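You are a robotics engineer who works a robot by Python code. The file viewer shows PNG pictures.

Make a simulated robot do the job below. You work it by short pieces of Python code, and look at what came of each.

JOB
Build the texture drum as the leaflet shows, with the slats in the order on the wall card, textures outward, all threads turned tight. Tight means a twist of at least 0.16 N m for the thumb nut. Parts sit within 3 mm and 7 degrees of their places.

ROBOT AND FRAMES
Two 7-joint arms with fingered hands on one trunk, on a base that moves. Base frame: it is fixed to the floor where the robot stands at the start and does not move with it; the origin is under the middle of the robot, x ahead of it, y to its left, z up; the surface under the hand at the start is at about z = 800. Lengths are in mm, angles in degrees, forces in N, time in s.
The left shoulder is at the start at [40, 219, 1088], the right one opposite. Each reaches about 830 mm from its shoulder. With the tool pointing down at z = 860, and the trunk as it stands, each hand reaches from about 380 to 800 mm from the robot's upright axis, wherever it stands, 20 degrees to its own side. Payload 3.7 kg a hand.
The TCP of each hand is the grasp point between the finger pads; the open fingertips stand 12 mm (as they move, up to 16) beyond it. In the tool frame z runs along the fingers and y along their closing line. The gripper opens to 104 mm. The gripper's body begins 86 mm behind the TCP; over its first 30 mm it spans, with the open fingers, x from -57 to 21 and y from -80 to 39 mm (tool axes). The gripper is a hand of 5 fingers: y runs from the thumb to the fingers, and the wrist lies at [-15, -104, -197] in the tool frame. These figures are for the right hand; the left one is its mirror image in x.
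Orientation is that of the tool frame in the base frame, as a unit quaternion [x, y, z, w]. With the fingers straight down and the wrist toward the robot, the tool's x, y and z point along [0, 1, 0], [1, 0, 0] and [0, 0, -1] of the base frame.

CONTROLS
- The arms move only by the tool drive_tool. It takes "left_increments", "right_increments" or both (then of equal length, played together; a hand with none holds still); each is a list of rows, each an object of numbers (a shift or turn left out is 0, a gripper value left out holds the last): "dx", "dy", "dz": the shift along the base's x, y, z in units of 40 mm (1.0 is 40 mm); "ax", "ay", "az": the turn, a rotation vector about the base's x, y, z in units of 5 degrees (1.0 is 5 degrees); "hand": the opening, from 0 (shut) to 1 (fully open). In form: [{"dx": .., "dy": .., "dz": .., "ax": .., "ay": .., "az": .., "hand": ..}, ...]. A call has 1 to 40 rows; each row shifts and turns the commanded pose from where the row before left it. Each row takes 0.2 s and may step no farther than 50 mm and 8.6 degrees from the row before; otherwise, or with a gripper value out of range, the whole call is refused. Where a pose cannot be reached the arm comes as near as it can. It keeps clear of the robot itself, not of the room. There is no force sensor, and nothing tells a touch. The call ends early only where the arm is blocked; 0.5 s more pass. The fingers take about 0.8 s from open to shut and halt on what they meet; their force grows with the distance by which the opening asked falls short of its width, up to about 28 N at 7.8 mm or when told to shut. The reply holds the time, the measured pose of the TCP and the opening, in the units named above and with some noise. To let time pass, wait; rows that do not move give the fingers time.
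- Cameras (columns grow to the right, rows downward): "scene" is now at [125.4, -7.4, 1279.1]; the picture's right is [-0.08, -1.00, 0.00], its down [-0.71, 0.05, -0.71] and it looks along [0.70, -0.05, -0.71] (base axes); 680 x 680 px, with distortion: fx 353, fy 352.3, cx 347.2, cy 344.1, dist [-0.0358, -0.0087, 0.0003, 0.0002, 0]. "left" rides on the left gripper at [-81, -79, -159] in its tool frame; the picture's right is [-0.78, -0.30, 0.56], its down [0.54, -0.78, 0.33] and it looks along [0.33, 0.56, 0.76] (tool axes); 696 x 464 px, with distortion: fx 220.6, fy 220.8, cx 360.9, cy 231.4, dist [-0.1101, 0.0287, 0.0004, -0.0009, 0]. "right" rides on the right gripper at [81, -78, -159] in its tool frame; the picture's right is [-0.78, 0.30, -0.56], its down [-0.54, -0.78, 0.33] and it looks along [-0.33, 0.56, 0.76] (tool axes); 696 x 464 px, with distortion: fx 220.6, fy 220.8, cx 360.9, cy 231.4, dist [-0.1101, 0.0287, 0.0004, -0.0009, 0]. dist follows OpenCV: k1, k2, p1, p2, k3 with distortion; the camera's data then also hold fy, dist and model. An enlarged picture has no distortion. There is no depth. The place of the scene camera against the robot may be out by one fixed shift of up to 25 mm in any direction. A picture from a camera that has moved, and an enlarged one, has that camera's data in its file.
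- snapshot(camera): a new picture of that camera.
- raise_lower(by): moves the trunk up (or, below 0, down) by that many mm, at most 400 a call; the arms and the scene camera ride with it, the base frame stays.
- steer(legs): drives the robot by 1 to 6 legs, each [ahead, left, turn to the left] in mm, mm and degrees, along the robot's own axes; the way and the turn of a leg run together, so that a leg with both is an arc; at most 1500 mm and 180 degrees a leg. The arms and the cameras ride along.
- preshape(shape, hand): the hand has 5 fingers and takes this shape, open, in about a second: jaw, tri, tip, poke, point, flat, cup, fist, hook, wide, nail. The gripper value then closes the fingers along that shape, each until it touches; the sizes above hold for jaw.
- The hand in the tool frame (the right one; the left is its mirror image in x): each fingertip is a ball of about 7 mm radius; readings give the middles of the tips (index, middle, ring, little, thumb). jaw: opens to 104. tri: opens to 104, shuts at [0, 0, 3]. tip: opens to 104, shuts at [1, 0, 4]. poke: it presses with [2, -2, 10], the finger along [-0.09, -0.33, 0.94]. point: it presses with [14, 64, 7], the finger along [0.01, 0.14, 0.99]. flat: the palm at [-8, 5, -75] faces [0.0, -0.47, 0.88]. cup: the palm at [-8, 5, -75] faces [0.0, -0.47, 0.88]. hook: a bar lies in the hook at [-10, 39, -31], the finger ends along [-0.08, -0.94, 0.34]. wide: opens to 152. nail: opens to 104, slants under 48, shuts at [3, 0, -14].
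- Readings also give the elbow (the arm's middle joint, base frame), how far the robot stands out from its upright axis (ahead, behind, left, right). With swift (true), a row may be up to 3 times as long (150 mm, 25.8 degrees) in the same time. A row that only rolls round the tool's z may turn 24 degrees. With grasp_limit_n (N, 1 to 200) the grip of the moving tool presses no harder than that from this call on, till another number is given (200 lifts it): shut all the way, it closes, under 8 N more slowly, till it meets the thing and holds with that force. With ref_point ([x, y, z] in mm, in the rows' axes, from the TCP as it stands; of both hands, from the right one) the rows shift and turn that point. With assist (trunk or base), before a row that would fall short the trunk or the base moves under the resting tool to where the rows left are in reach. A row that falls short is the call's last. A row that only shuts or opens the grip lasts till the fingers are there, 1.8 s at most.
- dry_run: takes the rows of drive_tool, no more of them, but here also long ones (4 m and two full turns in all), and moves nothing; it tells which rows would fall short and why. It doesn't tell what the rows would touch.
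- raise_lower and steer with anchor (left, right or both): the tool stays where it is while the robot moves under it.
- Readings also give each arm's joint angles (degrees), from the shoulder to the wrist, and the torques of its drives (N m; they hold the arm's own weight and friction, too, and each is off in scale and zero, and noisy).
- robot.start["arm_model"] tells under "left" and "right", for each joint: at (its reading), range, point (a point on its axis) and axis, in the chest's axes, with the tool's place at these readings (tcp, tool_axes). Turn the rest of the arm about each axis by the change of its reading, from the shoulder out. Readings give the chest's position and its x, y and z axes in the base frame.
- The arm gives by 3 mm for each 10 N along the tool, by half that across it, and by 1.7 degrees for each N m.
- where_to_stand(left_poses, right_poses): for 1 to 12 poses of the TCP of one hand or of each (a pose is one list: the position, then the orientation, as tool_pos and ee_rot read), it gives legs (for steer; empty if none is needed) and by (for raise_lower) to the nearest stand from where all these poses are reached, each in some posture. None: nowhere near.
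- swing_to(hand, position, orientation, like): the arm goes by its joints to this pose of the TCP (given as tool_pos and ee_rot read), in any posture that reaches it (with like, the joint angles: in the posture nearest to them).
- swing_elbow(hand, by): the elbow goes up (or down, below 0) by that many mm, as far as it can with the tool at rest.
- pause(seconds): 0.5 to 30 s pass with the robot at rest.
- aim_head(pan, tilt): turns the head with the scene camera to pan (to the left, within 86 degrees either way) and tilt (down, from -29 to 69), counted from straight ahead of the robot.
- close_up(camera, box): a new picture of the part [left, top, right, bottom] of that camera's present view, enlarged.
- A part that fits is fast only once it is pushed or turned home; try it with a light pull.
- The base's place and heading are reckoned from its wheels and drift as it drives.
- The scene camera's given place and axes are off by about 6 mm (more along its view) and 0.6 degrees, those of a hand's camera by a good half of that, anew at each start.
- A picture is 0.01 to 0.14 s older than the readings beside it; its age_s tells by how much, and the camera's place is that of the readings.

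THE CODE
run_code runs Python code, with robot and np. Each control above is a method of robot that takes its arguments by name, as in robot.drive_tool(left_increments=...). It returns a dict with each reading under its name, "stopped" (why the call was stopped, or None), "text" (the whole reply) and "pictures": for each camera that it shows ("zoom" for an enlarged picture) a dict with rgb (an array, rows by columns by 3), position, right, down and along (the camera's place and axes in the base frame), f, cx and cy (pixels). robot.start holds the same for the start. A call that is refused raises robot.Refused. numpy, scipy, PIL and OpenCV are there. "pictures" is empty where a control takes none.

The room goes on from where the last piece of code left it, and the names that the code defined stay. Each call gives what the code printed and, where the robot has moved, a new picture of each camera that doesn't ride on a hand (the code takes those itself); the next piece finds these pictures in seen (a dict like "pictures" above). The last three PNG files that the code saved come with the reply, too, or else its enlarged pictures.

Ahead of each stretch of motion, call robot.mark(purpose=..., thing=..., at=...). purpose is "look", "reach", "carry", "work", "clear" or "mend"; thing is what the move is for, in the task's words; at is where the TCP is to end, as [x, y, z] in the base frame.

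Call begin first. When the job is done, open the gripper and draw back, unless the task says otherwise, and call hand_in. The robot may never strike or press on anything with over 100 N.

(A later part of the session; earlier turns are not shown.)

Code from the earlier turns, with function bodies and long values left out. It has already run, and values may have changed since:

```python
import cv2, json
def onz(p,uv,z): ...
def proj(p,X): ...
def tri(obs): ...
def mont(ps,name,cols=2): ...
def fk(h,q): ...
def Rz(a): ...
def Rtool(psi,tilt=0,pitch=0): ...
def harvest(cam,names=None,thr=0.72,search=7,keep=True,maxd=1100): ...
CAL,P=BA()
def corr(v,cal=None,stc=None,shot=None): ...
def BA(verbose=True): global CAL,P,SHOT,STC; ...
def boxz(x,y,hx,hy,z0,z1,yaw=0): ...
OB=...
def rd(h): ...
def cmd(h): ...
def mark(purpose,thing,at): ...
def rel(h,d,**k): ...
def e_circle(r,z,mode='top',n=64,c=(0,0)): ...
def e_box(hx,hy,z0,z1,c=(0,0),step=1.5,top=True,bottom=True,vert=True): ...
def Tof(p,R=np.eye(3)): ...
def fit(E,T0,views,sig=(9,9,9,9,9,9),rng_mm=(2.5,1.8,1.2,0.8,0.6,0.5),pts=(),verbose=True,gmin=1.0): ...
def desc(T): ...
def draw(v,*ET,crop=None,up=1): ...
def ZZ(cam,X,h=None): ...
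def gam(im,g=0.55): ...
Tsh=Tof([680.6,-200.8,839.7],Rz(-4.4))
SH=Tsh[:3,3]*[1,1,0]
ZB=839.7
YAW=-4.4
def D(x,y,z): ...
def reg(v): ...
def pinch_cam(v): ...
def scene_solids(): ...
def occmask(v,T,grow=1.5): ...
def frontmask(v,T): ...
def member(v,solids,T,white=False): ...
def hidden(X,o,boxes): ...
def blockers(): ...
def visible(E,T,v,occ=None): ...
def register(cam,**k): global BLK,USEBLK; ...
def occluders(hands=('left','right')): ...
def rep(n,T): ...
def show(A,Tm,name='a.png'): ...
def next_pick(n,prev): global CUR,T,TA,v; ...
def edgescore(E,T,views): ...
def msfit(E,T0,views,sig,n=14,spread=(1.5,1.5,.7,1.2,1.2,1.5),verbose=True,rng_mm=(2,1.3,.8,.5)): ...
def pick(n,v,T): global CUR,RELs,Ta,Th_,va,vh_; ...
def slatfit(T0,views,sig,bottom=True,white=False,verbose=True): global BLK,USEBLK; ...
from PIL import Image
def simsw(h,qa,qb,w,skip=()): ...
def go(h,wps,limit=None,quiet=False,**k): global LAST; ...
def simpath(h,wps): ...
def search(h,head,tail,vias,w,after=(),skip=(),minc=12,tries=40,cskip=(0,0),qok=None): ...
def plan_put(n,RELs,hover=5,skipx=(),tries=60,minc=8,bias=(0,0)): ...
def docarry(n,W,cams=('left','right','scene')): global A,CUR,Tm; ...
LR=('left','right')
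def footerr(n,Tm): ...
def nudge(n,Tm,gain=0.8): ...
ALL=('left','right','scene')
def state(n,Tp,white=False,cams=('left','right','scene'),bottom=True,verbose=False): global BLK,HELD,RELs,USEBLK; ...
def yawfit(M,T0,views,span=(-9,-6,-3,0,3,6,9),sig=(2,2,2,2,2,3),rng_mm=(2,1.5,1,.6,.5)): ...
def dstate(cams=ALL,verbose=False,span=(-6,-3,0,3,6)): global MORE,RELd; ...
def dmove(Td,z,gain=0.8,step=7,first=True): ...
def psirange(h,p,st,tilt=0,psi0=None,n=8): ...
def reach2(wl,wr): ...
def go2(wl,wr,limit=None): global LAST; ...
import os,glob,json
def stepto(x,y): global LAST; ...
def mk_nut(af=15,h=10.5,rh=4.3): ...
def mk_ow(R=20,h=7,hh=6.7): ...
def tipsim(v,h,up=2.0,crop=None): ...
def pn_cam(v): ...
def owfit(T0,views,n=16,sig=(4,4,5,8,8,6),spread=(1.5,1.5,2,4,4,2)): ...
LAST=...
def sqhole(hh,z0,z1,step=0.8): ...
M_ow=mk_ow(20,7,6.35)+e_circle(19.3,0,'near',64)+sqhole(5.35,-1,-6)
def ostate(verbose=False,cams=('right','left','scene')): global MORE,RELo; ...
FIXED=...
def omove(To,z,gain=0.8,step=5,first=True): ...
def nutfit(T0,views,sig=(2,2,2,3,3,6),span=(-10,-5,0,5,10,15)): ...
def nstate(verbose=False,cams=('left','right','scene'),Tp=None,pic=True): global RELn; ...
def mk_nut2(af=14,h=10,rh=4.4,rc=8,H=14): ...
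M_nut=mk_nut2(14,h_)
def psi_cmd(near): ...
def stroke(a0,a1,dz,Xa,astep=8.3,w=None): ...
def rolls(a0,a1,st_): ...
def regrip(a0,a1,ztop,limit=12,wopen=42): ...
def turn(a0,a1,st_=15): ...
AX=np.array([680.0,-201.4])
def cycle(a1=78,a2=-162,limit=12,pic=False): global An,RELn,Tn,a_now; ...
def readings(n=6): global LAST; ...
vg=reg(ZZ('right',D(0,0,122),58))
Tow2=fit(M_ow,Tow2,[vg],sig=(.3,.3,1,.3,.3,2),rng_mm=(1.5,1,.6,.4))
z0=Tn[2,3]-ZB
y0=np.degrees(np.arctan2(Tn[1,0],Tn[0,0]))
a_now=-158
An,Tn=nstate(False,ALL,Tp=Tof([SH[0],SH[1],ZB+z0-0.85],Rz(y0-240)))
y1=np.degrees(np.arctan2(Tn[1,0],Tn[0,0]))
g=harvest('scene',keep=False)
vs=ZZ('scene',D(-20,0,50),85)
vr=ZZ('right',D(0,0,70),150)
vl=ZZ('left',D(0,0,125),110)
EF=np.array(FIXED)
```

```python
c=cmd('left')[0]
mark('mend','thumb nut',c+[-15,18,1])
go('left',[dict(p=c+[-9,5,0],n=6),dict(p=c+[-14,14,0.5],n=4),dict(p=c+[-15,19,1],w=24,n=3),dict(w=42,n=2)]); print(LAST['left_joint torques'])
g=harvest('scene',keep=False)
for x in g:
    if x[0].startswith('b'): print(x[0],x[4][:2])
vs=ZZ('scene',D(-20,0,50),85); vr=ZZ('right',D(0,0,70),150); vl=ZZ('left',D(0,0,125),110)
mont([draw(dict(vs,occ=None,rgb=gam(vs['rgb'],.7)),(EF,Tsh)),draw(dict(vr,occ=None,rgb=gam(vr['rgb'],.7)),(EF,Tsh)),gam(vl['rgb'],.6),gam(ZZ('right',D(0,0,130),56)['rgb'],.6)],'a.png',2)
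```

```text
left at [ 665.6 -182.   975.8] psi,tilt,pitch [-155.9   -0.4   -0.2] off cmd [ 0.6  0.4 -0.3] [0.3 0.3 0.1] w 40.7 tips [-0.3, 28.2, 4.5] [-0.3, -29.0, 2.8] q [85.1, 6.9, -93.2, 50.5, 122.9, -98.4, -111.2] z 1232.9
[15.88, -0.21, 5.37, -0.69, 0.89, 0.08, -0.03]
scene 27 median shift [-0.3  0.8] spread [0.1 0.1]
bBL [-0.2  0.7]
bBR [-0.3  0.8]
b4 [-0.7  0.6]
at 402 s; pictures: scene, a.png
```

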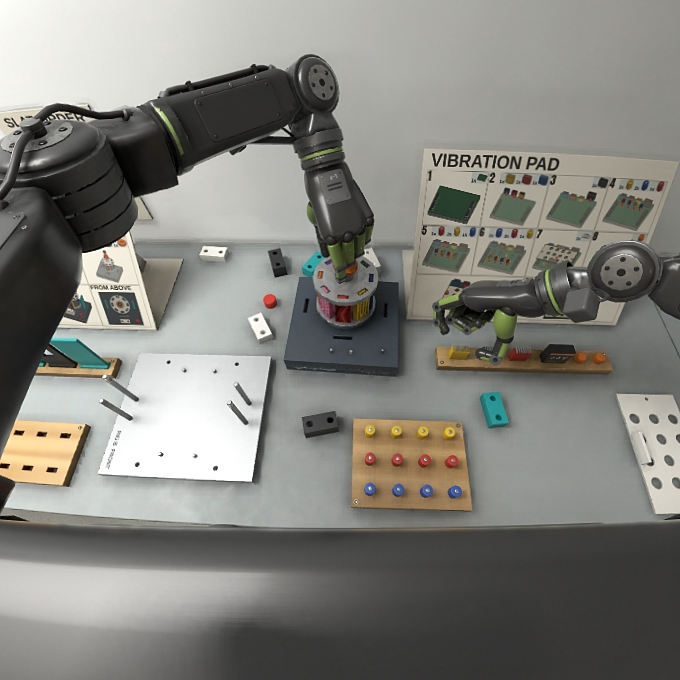

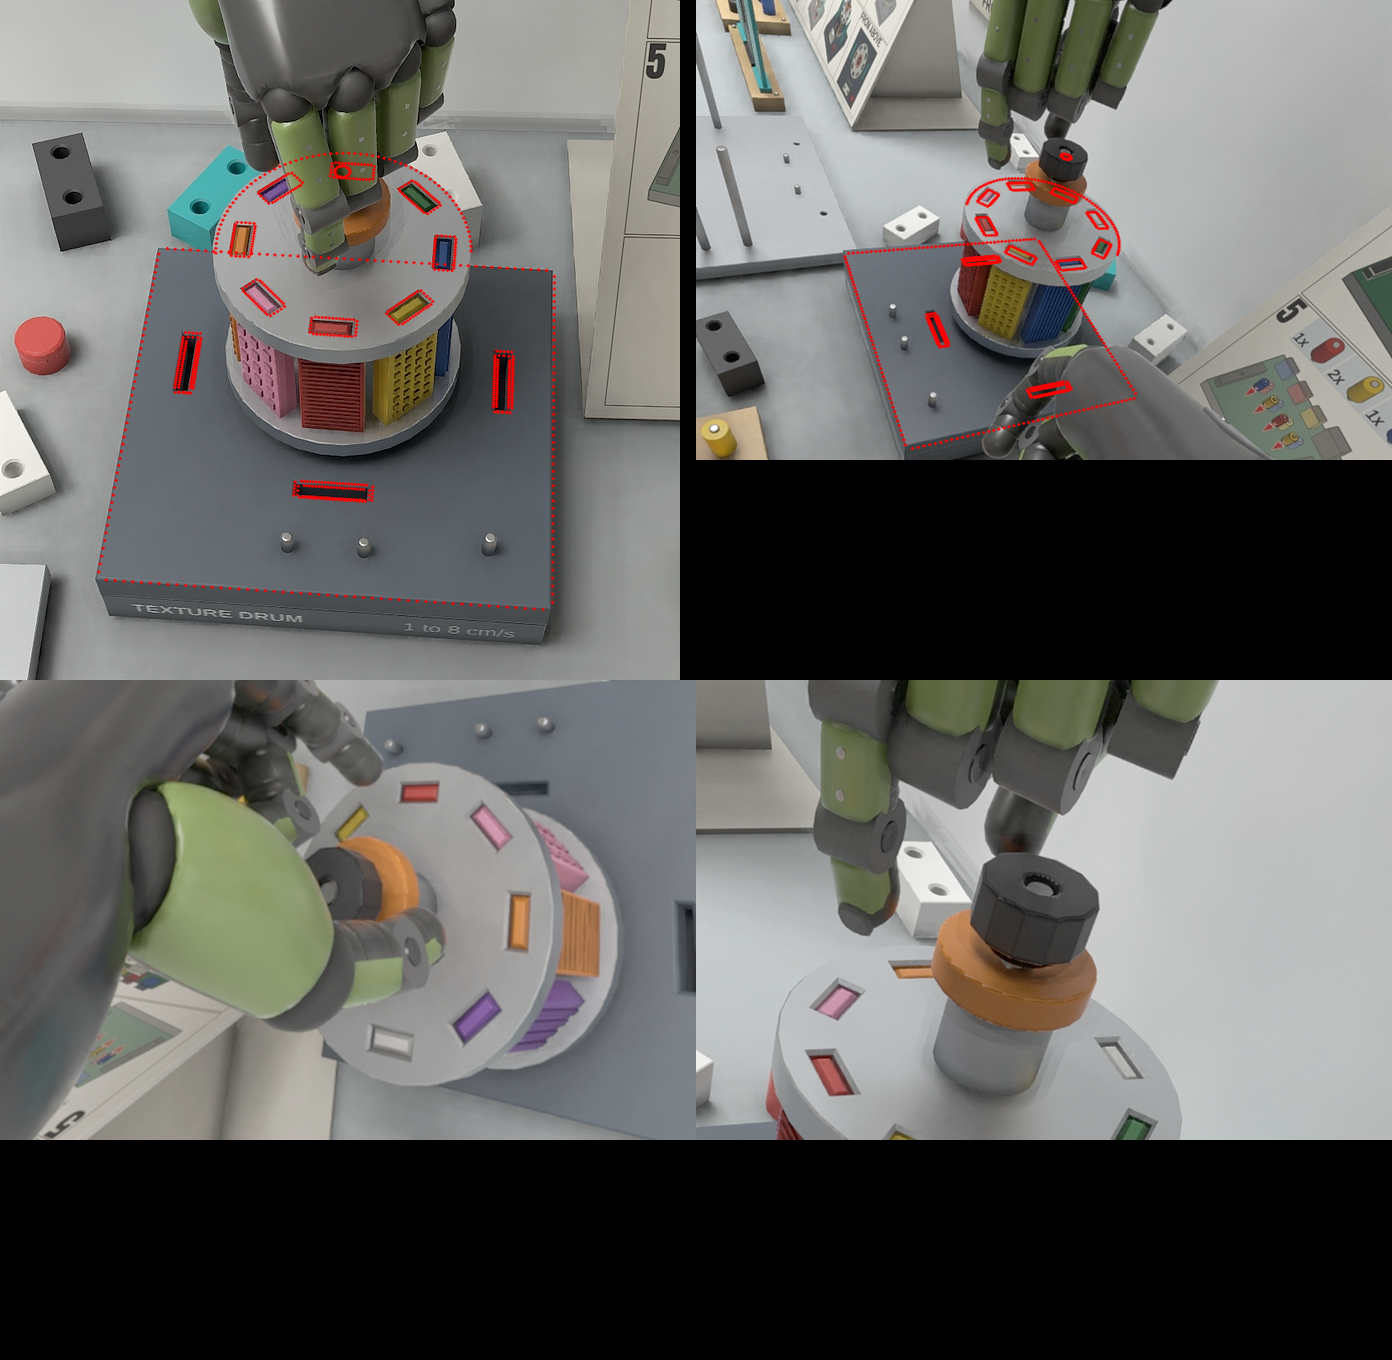

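```python
An,Tn=nstate(True,('right',),Tp=Tof([SH[0],SH[1],ZB+136],Rz(0)),pic=False)
vg=reg(ZZ('right',D(0,0,122),56))
Tow2=fit(M_ow,Tow2,[vg],sig=(.3,.3,1,.3,.3,2),rng_mm=(1.5,1,.6,.4)); print(Tow2[2,3]-ZB)
Tn=yawfit(M_nut,Tof([SH[0],SH[1],ZB+136],Tn[:3,:3]),[vg],span=(-10,-5,0,5,10,15),sig=(.3,.3,1.5,.3,.3,6),rng_mm=(1.5,1,.6,.4)); print(desc(Tn),Tn[2,3]-ZB)
mont([draw(dict(vg,rgb=gam(vg['rgb'],.5),occ=None),crop=(D(0,0,126),330),up=4),draw(dict(vg,rgb=gam(vg['rgb'],.5),occ=None),(e_circle(8,-15,'near',40),Tn),(e_circle(8,0,'near',40),Tow2),(M_nut,Tn),crop=(D(0,0,126),330),up=4)],'a.png',2)
```

```text
reg right 6 shift at target [ 0.1 -1.5 -1.7] rot [-0.2  0.   0.3]
own [ -0.   0. 136.] lean [0. 0.] yaw 0.0
all [  0.8   1.3 135.6] lean [ 0.4 -0.8] yaw 0.9
fit p [ 680.2 -200.6  959.9] yaw -3.4 lean x -0.5 y -0.2 sd [0.2 0.2 0.2 0.2 0.2 1.4] [(128, 0.19)]
120.21874589698382
p [ 680.6 -200.7  975.9] yaw -2.0 lean x 0.5 y -0.8 136.21540360339122
at 402 s; pictures: a.png
```

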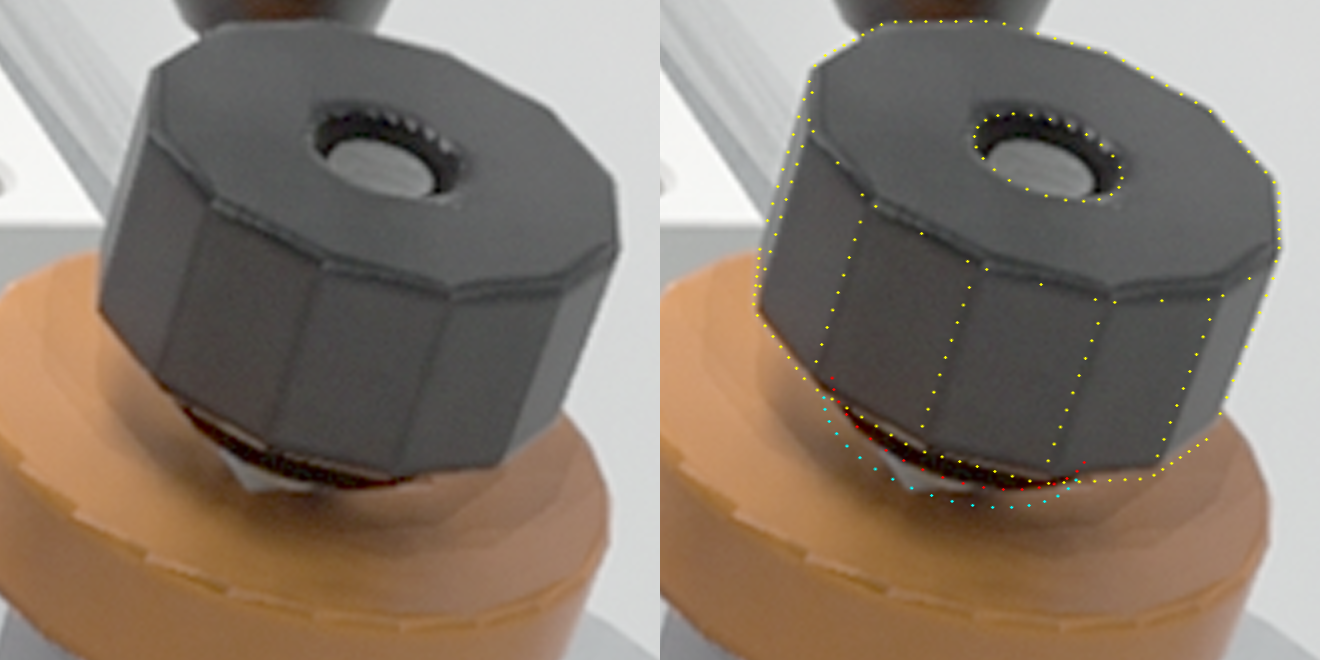

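```python
mark('work','thumb nut',np.r_[AX,976.3])
p=np.r_[AX,976.5]
ok=go('left',[dict(p=p,R=Rtool(-156),n=3)]+rolls(-156,61,22),limit=200); a_now=61
An,Tn=nstate(False,LR,Tp=Tof(Tn[:3,3],Rz(0.9))); print('nut - pinch',Tn[:3,3]-pinch_cam(An[0]))
```

```text
left at [ 681.6 -201.2  975.8] psi,tilt,pitch [61.3 -0.2 -0.1] off cmd [ 1.6  0.2 -0.7] [-0.1 -0.2  0.3] w 41.6 tips [-0.3, 28.2, 4.5] [-0.3, -29.0, 2.8] q [92.4, -0.8, -104.8, 79.8, 71.4, -104.8, 140.8] z 1235.8
own [ -0.    0.1 136.2] lean [0. 0.] yaw 0.9
all [ -0.    0.1 136.2] lean [-0.8 -0.5] yaw 0.0
nut - pinch [-1.7 -0.7  5.2]
at 405 s; pictures: scene, a.png
```

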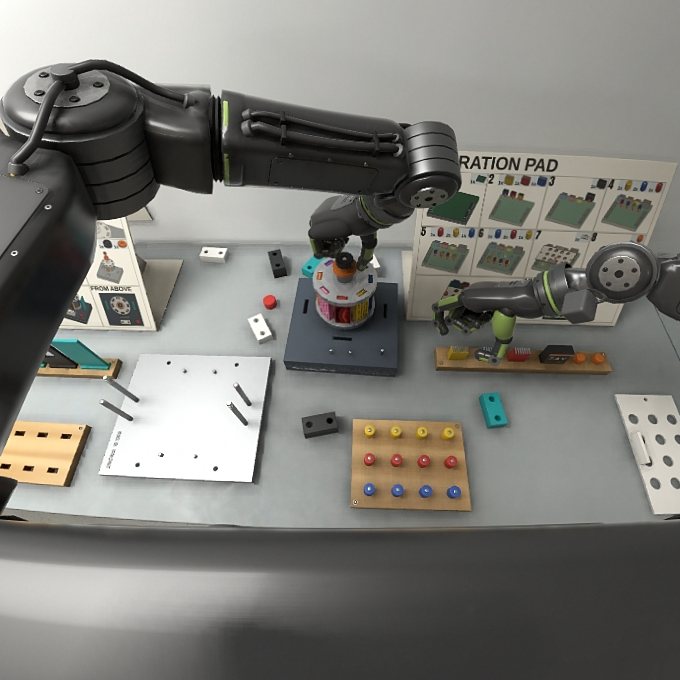

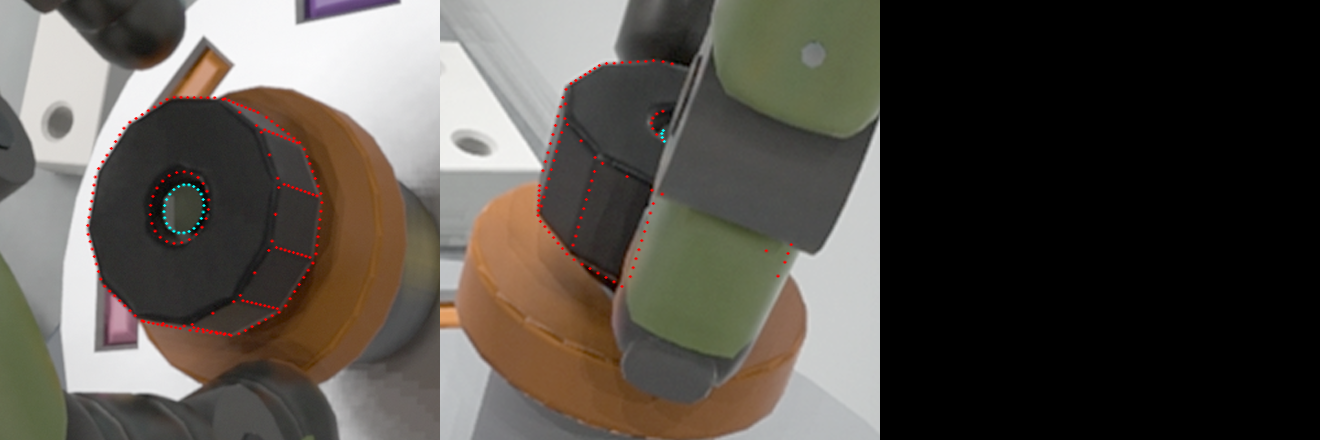

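```python
def wrench(dq):
    q=np.array(LAST['left_joint angles']); p_,R_,pts,axs=fk('left',q); J=np.c_[np.cross(axs,p_-pts)/1000,axs[:,2]]; w=1/np.array([.4,.5,.35,.3,.12,.12,.04])
    return -np.linalg.lstsq(J*w[:,None],dq*w,rcond=None)[0]
def nyaw(y0):
    global An,Tn
    An,Tn=nstate(False,LR,Tp=Tof([SH[0],SH[1],Tn[2,3]],Rz(y0))); return y0+(np.degrees(np.arctan2(Tn[1,0],Tn[0,0]))-y0+15)%30-15
go('left',[rel('left',[-1.0,-0.4,0.6],w=36,n=1),dict(w=0)],limit=200)
Q0,F0=readings(3); y_=nyaw(0)
turn(61,49,4); a_now=49
Q1,F1=readings(3); print('wrench',wrench(Q1.mean(0)-Q0.mean(0)).round(2).tolist(),'tips',F1[-1]); y2=nyaw(y_-6); print('nut turned',y2-y_)
```

```text
left at [ 678.6 -201.5  976. ] psi,tilt,pitch [61.1 -0.1 -0.1] off cmd [-0.4  0.3 -1.1] [ 0.1 -0.1  0.1] w 22.4 tips [-1.6, 17.5, 3.1] [0.4, -18.5, 2.6] q [92.3, -0.8, -104.7, 79.8, 71.6, -104.8, 140.6] z 1235.9
own [ -0.    0.  136.2] lean [0. 0.] yaw 0.0
all [ -0.    0.3 136. ] lean [-0.  -0.1] yaw -0.6
left at [ 678.7 -201.5  975.8] psi,tilt,pitch [49.2  0.2 -0.2] off cmd [-0.3  0.3 -1.3] [0.3 0.  0.2] w 22.2 tips [0.0, 16.8, 3.9] [-4.9, -18.8, 1.9] q [93.5, 2.3, -105.8, 86.5, 67.6, -100.5, 133.5] z 1235.9
torques [14.59, 0.25, 6.18, -2.05, -0.74, 0.05, -0.08]
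wrench [-0.57, 2.0, 0.07, 0.15] tips [  0.   16.8   3.9  -4.  -19.    1.5]
own [ -0.   0. 136.] lean [0. 0.] yaw -6.6
all [ -0.1   0.6 135.8] lean [-0.8  2.8] yaw -0.8
nut turned -0.15480408249226585
at 410 s; pictures: scene, a.png
```

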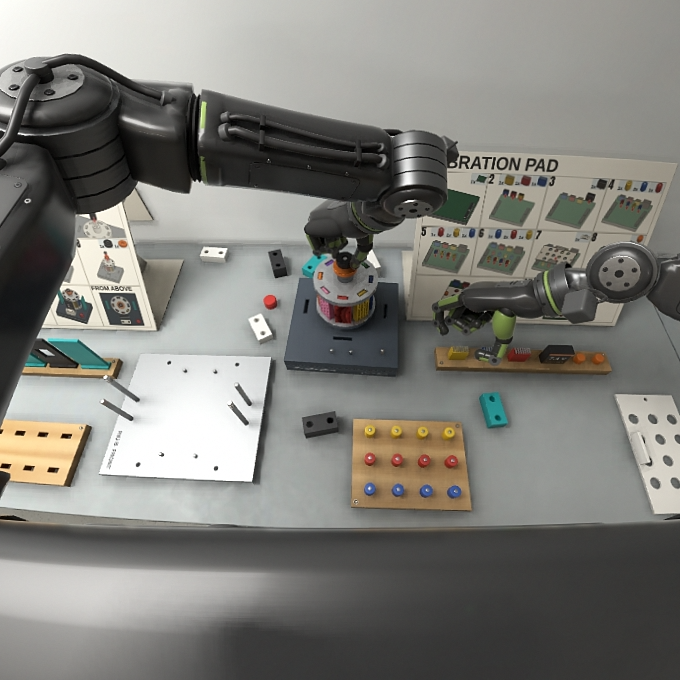

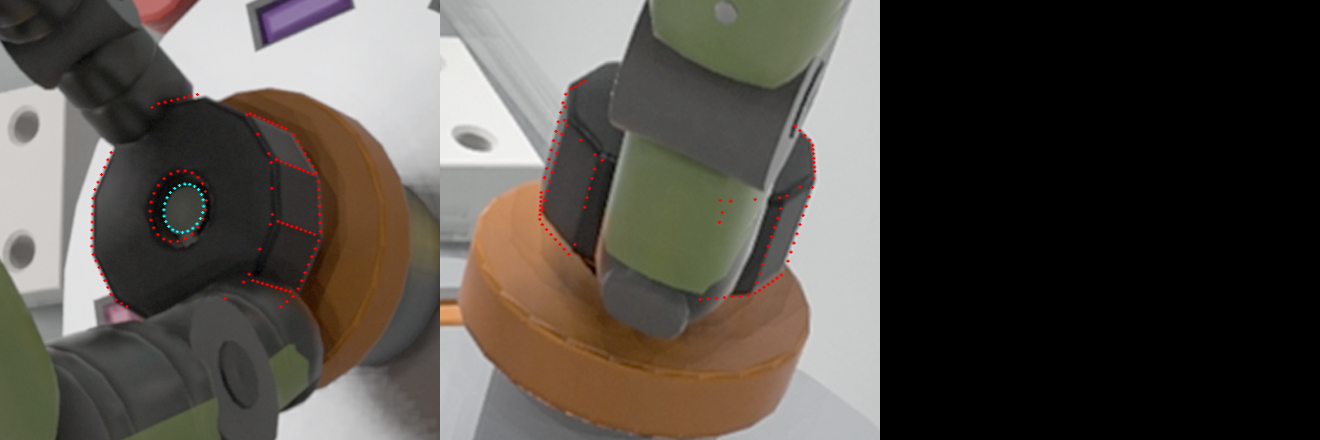

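```python
turn(49,40,3); a_now=40
Q2,F2=readings(4); print('wrench',wrench(Q2.mean(0)-Q0.mean(0)).round(2).tolist(),'tips',F2[-1],'J7',Q0[:,6],Q1[:,6].tolist(),Q2[:,6].tolist()); y3=nyaw(y2-2); print('nut turned',y3-y2)
```

```text
left at [ 678.7 -200.8  976.1] psi,tilt,pitch [41.1 -0.  -0.3] off cmd [-0.3  1.  -1. ] [ 0.2 -0.2  1.1] w 21.7 tips [0.5, 18.2, 3.4] [-4.3, -18.8, 1.5] q [94.2, 4.3, -106.4, 90.5, 64.5, -97.0, 128.4] z 1236.9
torques [15.58, -0.18, 7.43, -1.72, -1.37, 0.72, -0.13]
wrench [-2.48, 4.11, -1.12, 0.41] tips [  0.5  18.2   3.4  -3.9 -18.2   1.9] J7 [ 0.1  0.  -0. ] [-0.08, -0.01, -0.05] [-0.13, -0.09, -0.11, -0.19]
own [ -0.    0.  135.8] lean [0. 0.] yaw -2.8
all [ -0.1   0.2 135.9] lean [-0.5 -0.4] yaw -5.1
nut turned -4.323058400661591
at 412 s; pictures: scene, a.png
```

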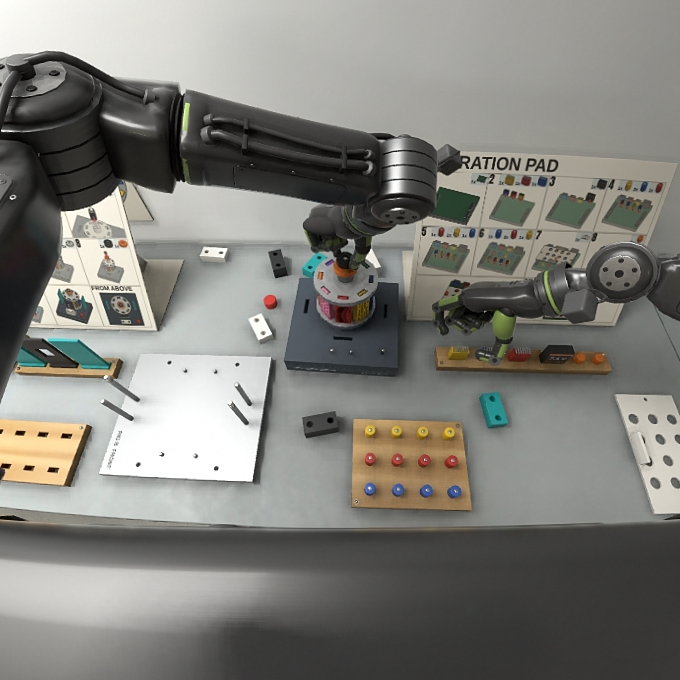

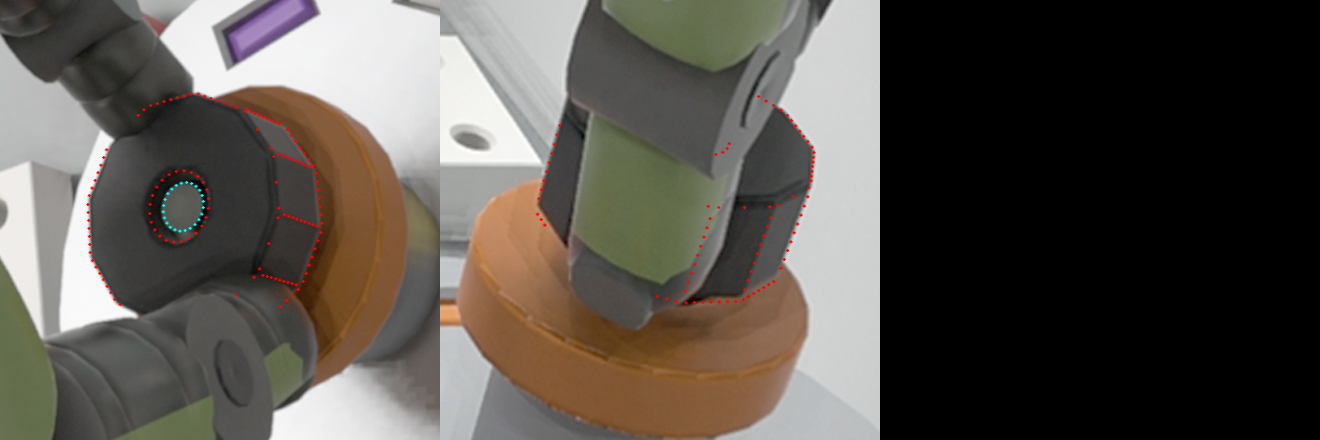

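```python
turn(40,32,2.7); a_now=32
Q3,F3=readings(4); print('tips',F3[-1],'J7',Q3[:,6].tolist(),'lag of tool',LAST['left_ee_rot']); y4=nyaw(y3-3); print('nut turned',y4-y3)
np.set_printoptions(precision=2); print(Q0.mean(0),Q1.mean(0),Q2.mean(0),Q3.mean(0),sep='\n'); np.set_printoptions(precision=1)
```

```text
left at [ 681.7 -205.1  976.8] psi,tilt,pitch [32.7 -0.2 -0.3] off cmd [ 2.7 -3.3 -0.3] [-0.1 -0.4  0.7] w 21.6 tips [-0.4, 17.1, 4.3] [-1.3, -17.6, 1.7] q [95.6, 6.4, -107.8, 94.2, 62.2, -92.2, 123.5] z 1236.6
torques [13.6, 1.65, 4.94, -0.01, 0.3, -0.85, -0.38]
tips [ -0.4  17.1   4.3   0.6 -18.2   2. ] J7 [-0.38, -0.49, -0.52, -0.55] lag of tool [0.481, 0.877, 0.001, 0.004]
own [ -0.    0.  135.9] lean [0. 0.] yaw -8.1
all [ -0.2   0.2 136. ] lean [0.1 0.3] yaw -4.6
nut turned 0.5004894846193366
[14.55  1.2   5.56 -1.88 -0.54 -0.36  0.03]
[14.24  0.04  6.42 -1.76 -0.74  0.09 -0.05]
[15.18 -0.44  7.48 -1.84 -1.35  0.63 -0.13]
[13.25  1.95  4.82 -0.35  0.48 -1.36 -0.49]
at 414 s; pictures: scene, a.png
```

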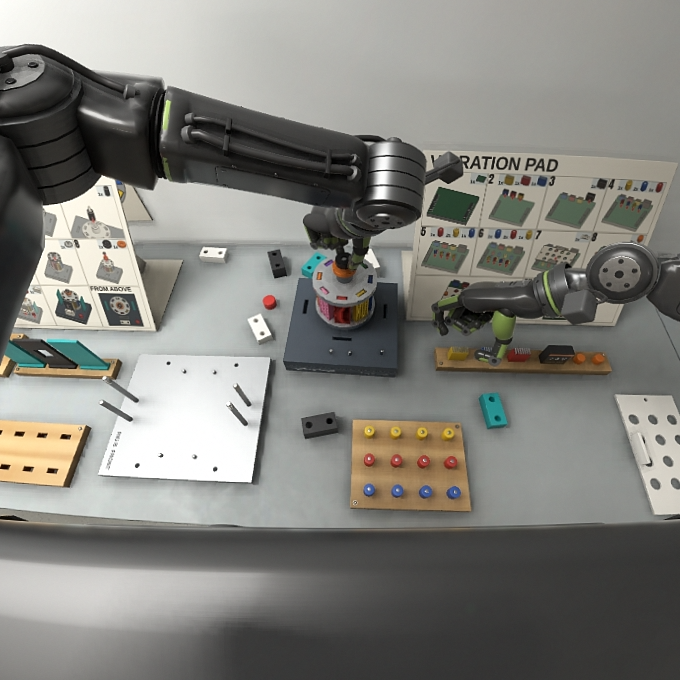

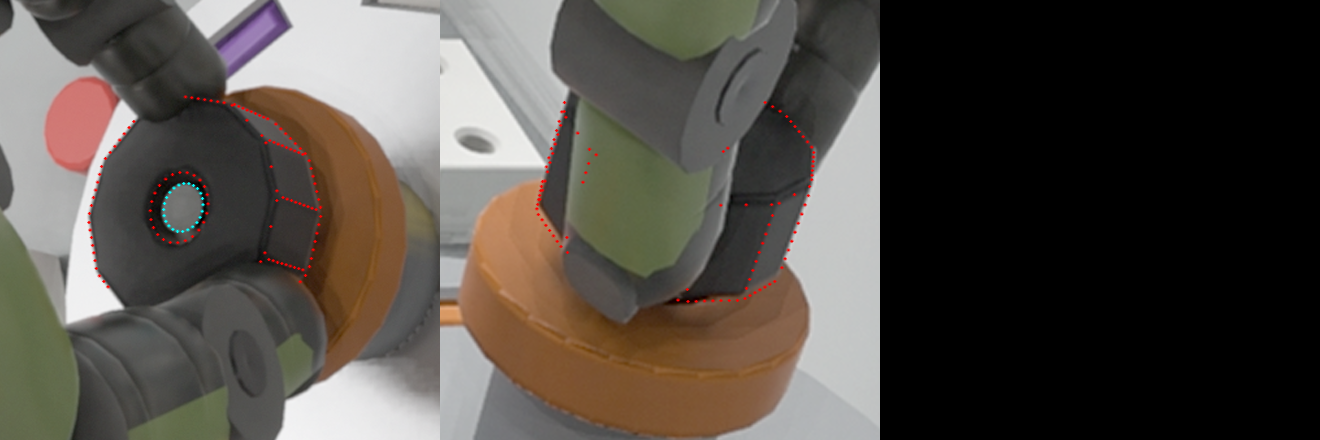

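```python
q3=np.array(LAST['left_joint angles'])
go('left',[dict(w=42,n=3)])
Q4,F4=readings(6)
np.set_printoptions(precision=2); print(Q4.mean(0)); print('wrench at last step',wrench(Q3[1:].mean(0)-Q4[1:].mean(0))); np.set_printoptions(precision=1)
y5=nyaw(y4); print('nut yaw',y5,Tn[2,3]-ZB)
```

```text
left at [ 678.9 -201.   976. ] psi,tilt,pitch [32.2  0.1 -0.2] off cmd [-0.1  0.8 -1.1] [ 0.2 -0.1  0.2] w 43.4 tips [0.1, 28.3, 4.4] [-0.7, -29.3, 3.3] q [95.7, 6.8, -107.9, 94.6, 62.3, -91.9, 123.0] z 1236.0
[13.74  0.6   6.14 -1.62 -0.51 -0.07 -0.01]
wrench at last step [ 5.95 -6.76 -2.12  0.24]
own [ -0.   0. 136.] lean [0. 0.] yaw -4.6
all [ -0.2   0.  136.2] lean [-0.5 -0.1] yaw -4.8
nut yaw -4.83961522132301 136.19058633513112
at 419 s; pictures: scene, a.png
```

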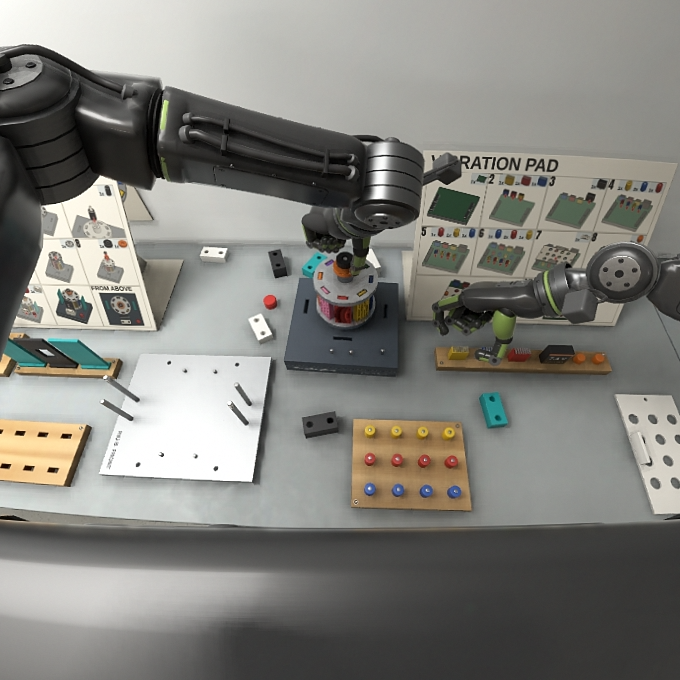

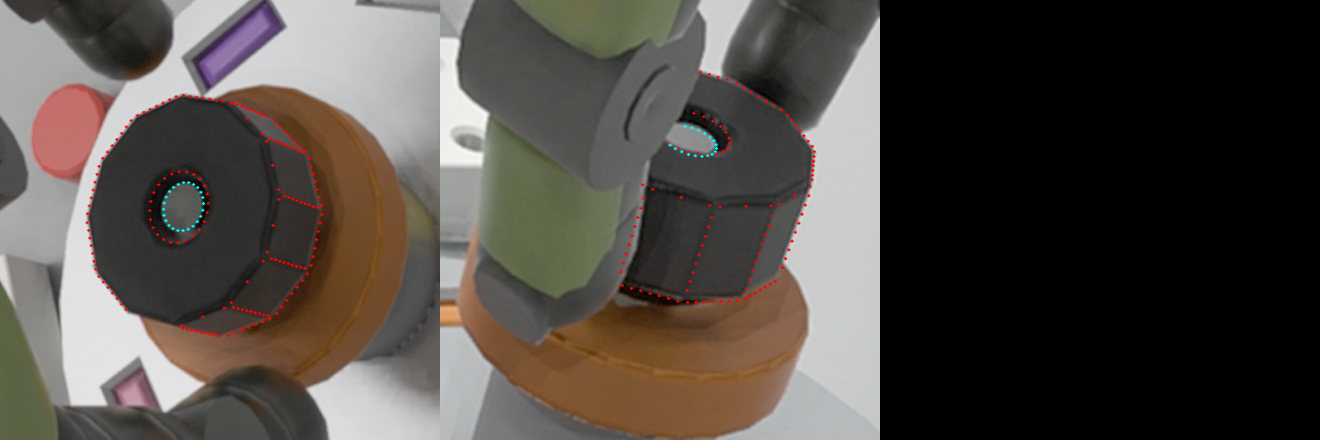

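```python
Tn_final=Tn.copy(); OB['nut']=boxz(*SH[:2],14.5,14.5,ZB+120,ZB+136.5,YAW)
vg1=ZZ('right',np.array([573,300,860.]),56); vg2=ZZ('scene',np.array([573,300,860.]),56)
mont([gam(vg1['rgb'],.7),gam(vg2['rgb'],.7)],'a.png',2)
fs=sorted(glob.glob('pics/*zoom*.png'),key=lambda f:int(os.path.basename(f).split('_')[0])); print(len(fs),fs[:40])
```

```text
1853 ['pics/002_zoom.png', 'pics/003_zoom.png', 'pics/005_zoom.png', 'pics/006_zoom.png', 'pics/007_zoom.png', 'pics/008_zoom.png', 'pics/009_zoom.png', 'pics/010_zoom.png', 'pics/012_zoom.png', 'pics/013_zoom.png', 'pics/014_zoom.png', 'pics/015_zoom.png', 'pics/016_zoom.png', 'pics/021_zoom.png', 'pics/022_zoom.png', 'pics/023_zoom.png', 'pics/024_zoom.png', 'pics/025_zoom.png', 'pics/026_zoom.png', 'pics/027_zoom.png', 'pics/028_zoom.png', 'pics/029_zoom.png', 'pics/030_zoom.png', 'pics/031_zoom.png', 'pics/032_zoom.png', 'pics/033_zoom.png', 'pics/036_zoom.png', 'pics/037_zoom.png', 'pics/038_zoom.png', 'pics/039_zoom.png', 'pics/040_zoom.png', 'pics/041_zoom.png', 'pics/042_zoom.png', 'pics/043_zoom.png', 'pics/053_zoom.png', 'pics/054_zoom.png', 'pics/055_zoom.png', 'pics/056_zoom.png', 'pics/057_zoom.png', 'pics/058_zoom.png']
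at 419 s; pictures: a.png
```

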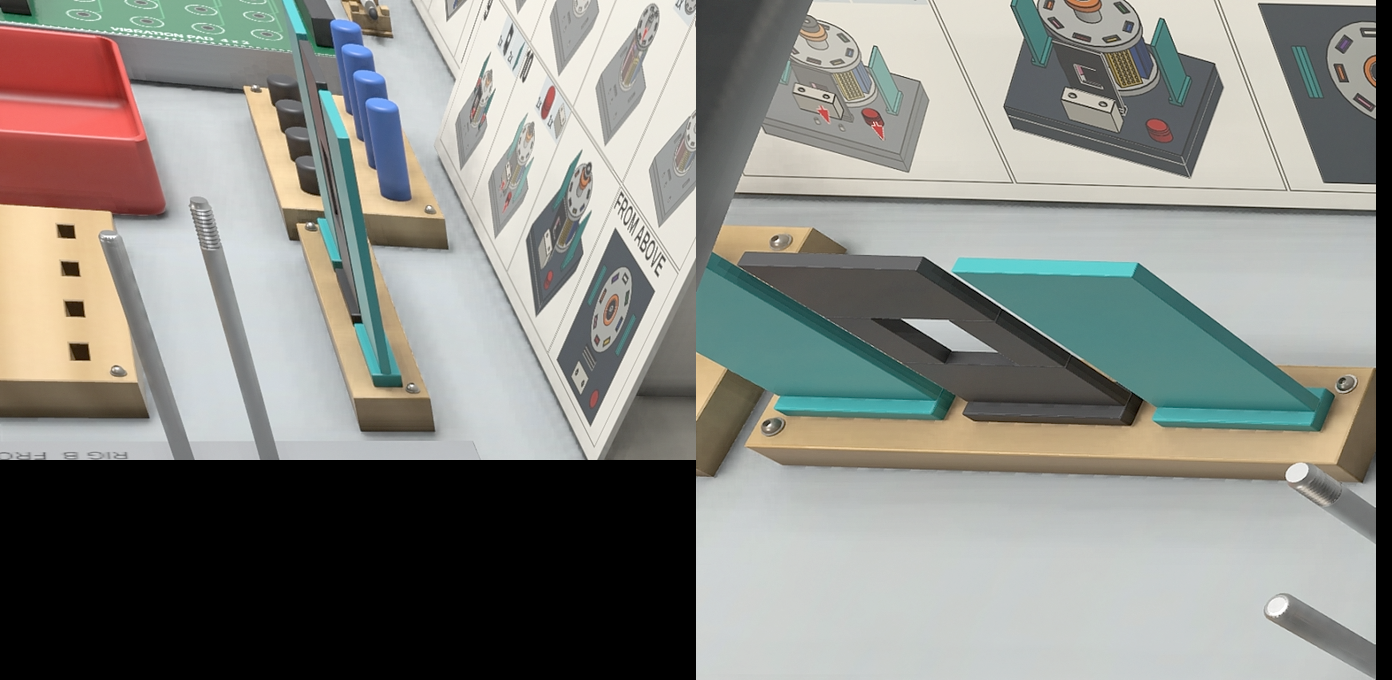

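```python
def up(v,box_,k,g=.7):
    a,b,c,d=box_; return cv2.resize(gam(v['rgb'],g)[b:d,a:c],None,fx=k,fy=k,interpolation=cv2.INTER_CUBIC)
mont([up(vg1,(290,60,400,200),5),up(vg1,(330,290,440,430),5)],'a.png',2)
for uv in ((256,273),(440,277),(442,263),(262,258),(42,267),(222,270),(224,257)): print(uv,[onz(corr(vg2),uv,z).round(1).tolist() for z in (895,900,905)])
```

```text
(256, 273) [[576.7, 305.0, 895.0], [573.7, 299.9, 900.0], [570.8, 294.7, 905.0]]
(440, 277) [[575.1, 248.7, 895.0], [572.2, 244.1, 900.0], [569.3, 239.5, 905.0]]
(442, 263) [[580.1, 250.0, 895.0], [577.1, 245.4, 900.0], [574.1, 240.8, 905.0]]
(262, 258) [[581.9, 305.5, 895.0], [578.9, 300.4, 900.0], [575.9, 295.2, 905.0]]
(42, 267) [[578.9, 371.0, 895.0], [575.9, 365.2, 900.0], [573.0, 359.3, 905.0]]
(222, 270) [[577.7, 315.8, 895.0], [574.8, 310.5, 900.0], [571.8, 305.3, 905.0]]
(224, 257) [[582.3, 317.3, 895.0], [579.3, 312.0, 900.0], [576.3, 306.7, 905.0]]
at 419 s; pictures: a.png
```

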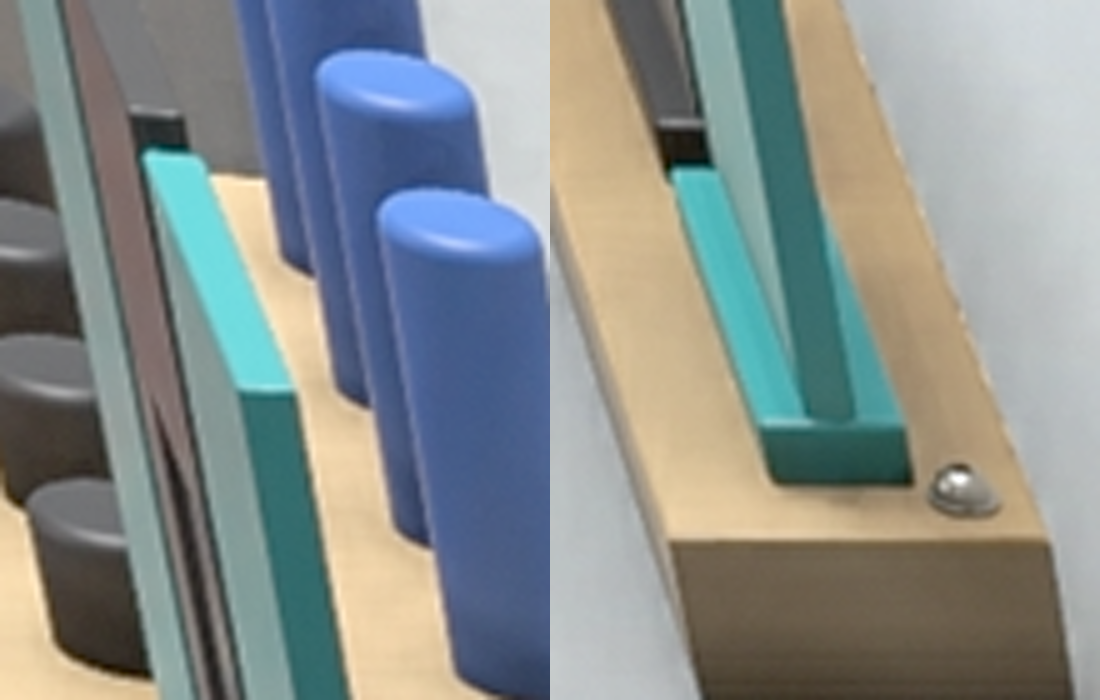

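```python
register('right',verbose=False); register('scene',verbose=False); vg1r=reg(vg1) if False else vg1
f1=lambda x,y:(290+(x+.5)/5-.5,60+(y+.5)/5-.5); f2=lambda x,y:(330+(x-550+.5)/5-.5,290+(y+.5)/5-.5)
for nm,a,b in (('top near front',f1(241,391),(440,277)),('top near back',f1(297,391),(442,263)),('top far front',f1(143,152),(256,273)),('foot near front top',f2(759,425),(620,414)),('foot near back top',f2(904,425),(628,389)),('foot near front bottom',f2(773,483),(624,430)),('foot far front top',f2(671,170),(458,408)),('window top near front',f1(132,112),(222,270))):
    X,r=tri([(corr(vg1),a),(corr(vg2),b)]); print(nm,X,r)
Image.new('RGB',(8,8)).save('a.png')
```

```text
top near front [564.8 231.4 914.4] [0.9 0.9]
top near back [569.5 232.7 914.3] [0.9 0.9]
top far front [566.3 285.5 914.5] [1. 1.]
foot near front top [561.4 230.  827.8] [0.9 0.9]
foot near back top [573.8 233.4 825.4] [0.9 0.9]
foot near front bottom [560.7 233.  820.6] [0.6 0.6]
foot far front top [563.6 284.2 827.7] [1.1 1.1]
window top near front [567.3 295.9 914.4] [0.9 0.9]
at 419 s; pictures: a.png
```

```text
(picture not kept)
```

```python
print(tri([(corr(vg1),f2(962,485)),(corr(vg2),(650,382))]),P['gsR'],proj(corr(vg1),P['gsR']),f2(962,485),proj(corr(vg2),P['gsR']))
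print(tri([(corr(vg1),(311,227)),(corr(vg2),(76,425))]),P['gsL'],proj(corr(vg1),P['gsL']),proj(corr(vg2),P['gsL']))
print(corr(vg1)['position'],corr(vg2)['position'])
print(tri([(corr(vg1),(199,203)),(corr(vg2),(603,474))]),P['PLB'])
Image.new('RGB',(8,8)).save('a.png')
```

```text
(array([578. , 229.5, 821.9]), array([0.7, 0.7])) [579.2 231.6 818.4] [414.  393.4] (412.0, 386.6) [651.  381.5]
(array([562.7, 415.7, 821.2]), array([0.7, 0.7])) [563.4 418.  818.3] [312.  232.5] [ 77.2 424.6]
[ 490.5 -427.  1106.4] [ 283.8 -206.  1390.3]
(array([503.1, 163.8, 912.1]), array([0.6, 0.6])) [504.4 164.7 909.4]
at 419 s; pictures: a.png
```

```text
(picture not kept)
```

```python
def mk_plate(w=27.3,t=2.5,H=94,fw=7,fh=6,tl=0,win=False):
    E=e_box(t,w,-(H-fh),0,step=2,bottom=False)+e_box(fw,w,-H,-(H-fh),step=2)
    if tl: E+=e_box(2.5,16,-H-tl,-H-.5,step=2,top=False)
    return E
PLT={'teal1':Tof([569.4,261.3,911.3],Rz(-1.8)),'window':Tof([571.5,325.5,911.3],Rz(-1.8)),'teal2':Tof([573.7,389.5,911.3],Rz(-1.8))}
harvest('right',search=8); harvest('scene',search=8); BA(False)
vg1=ZZ('right',np.array([573,300,860.]),56); vg2=ZZ('scene',np.array([573,300,860.]),56)
res=[]
for w_ in (27,27.5,28):
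  for H_ in (92,94,96):
    for fw in (6,7):
        M=mk_plate(w_,2.5,H_,fw,6); T=fit(M,PLT['teal1'],[vg1,vg2],sig=(3,3,3,.4,.4,1.5),rng_mm=(3,2,1.5,1,.6),verbose=False); res.append((edgescore(np.array(M),T,[corr(vg1),corr(vg2)]),w_,H_,fw,T))
res.sort(key=lambda r:-r[0])
for r in res[:5]: print(round(r[0]),r[1:4],desc(r[4]))
_,w_,H_,fw,T=res[0]; M=mk_plate(w_,2.5,H_,fw,6)
mont([draw(dict(vg1,rgb=gam(vg1['rgb'],.7)),(M,T),crop=(T[:3,3]-[0,0,50],330),up=1.9),draw(dict(vg2,rgb=gam(vg2['rgb'],.7)),(M,T),crop=(T[:3,3]-[0,0,50],330),up=1.6)],'a.png',2)
```

```text
right 9 median shift [-0.5  5.2] spread [0.8 1.3]
scene 27 median shift [-0.2  0.8] spread [0.1 0.1]
425 (28, 96, 7) p [569.1 262.2 911.4] yaw -2.5 lean x -0.2 y -0.0
422 (27, 96, 7) p [568.9 261.5 911.7] yaw -1.8 lean x -0.3 y -0.3
421 (27.5, 96, 7) p [569.  261.8 911.6] yaw -2.2 lean x -0.2 y -0.3
420 (28, 96, 6) p [569.3 262.5 910.9] yaw -2.5 lean x 0.2 y 0.5
420 (28, 94, 7) p [569.3 262.5 910.9] yaw -2.5 lean x 0.2 y 0.4
at 419 s; pictures: a.png
```

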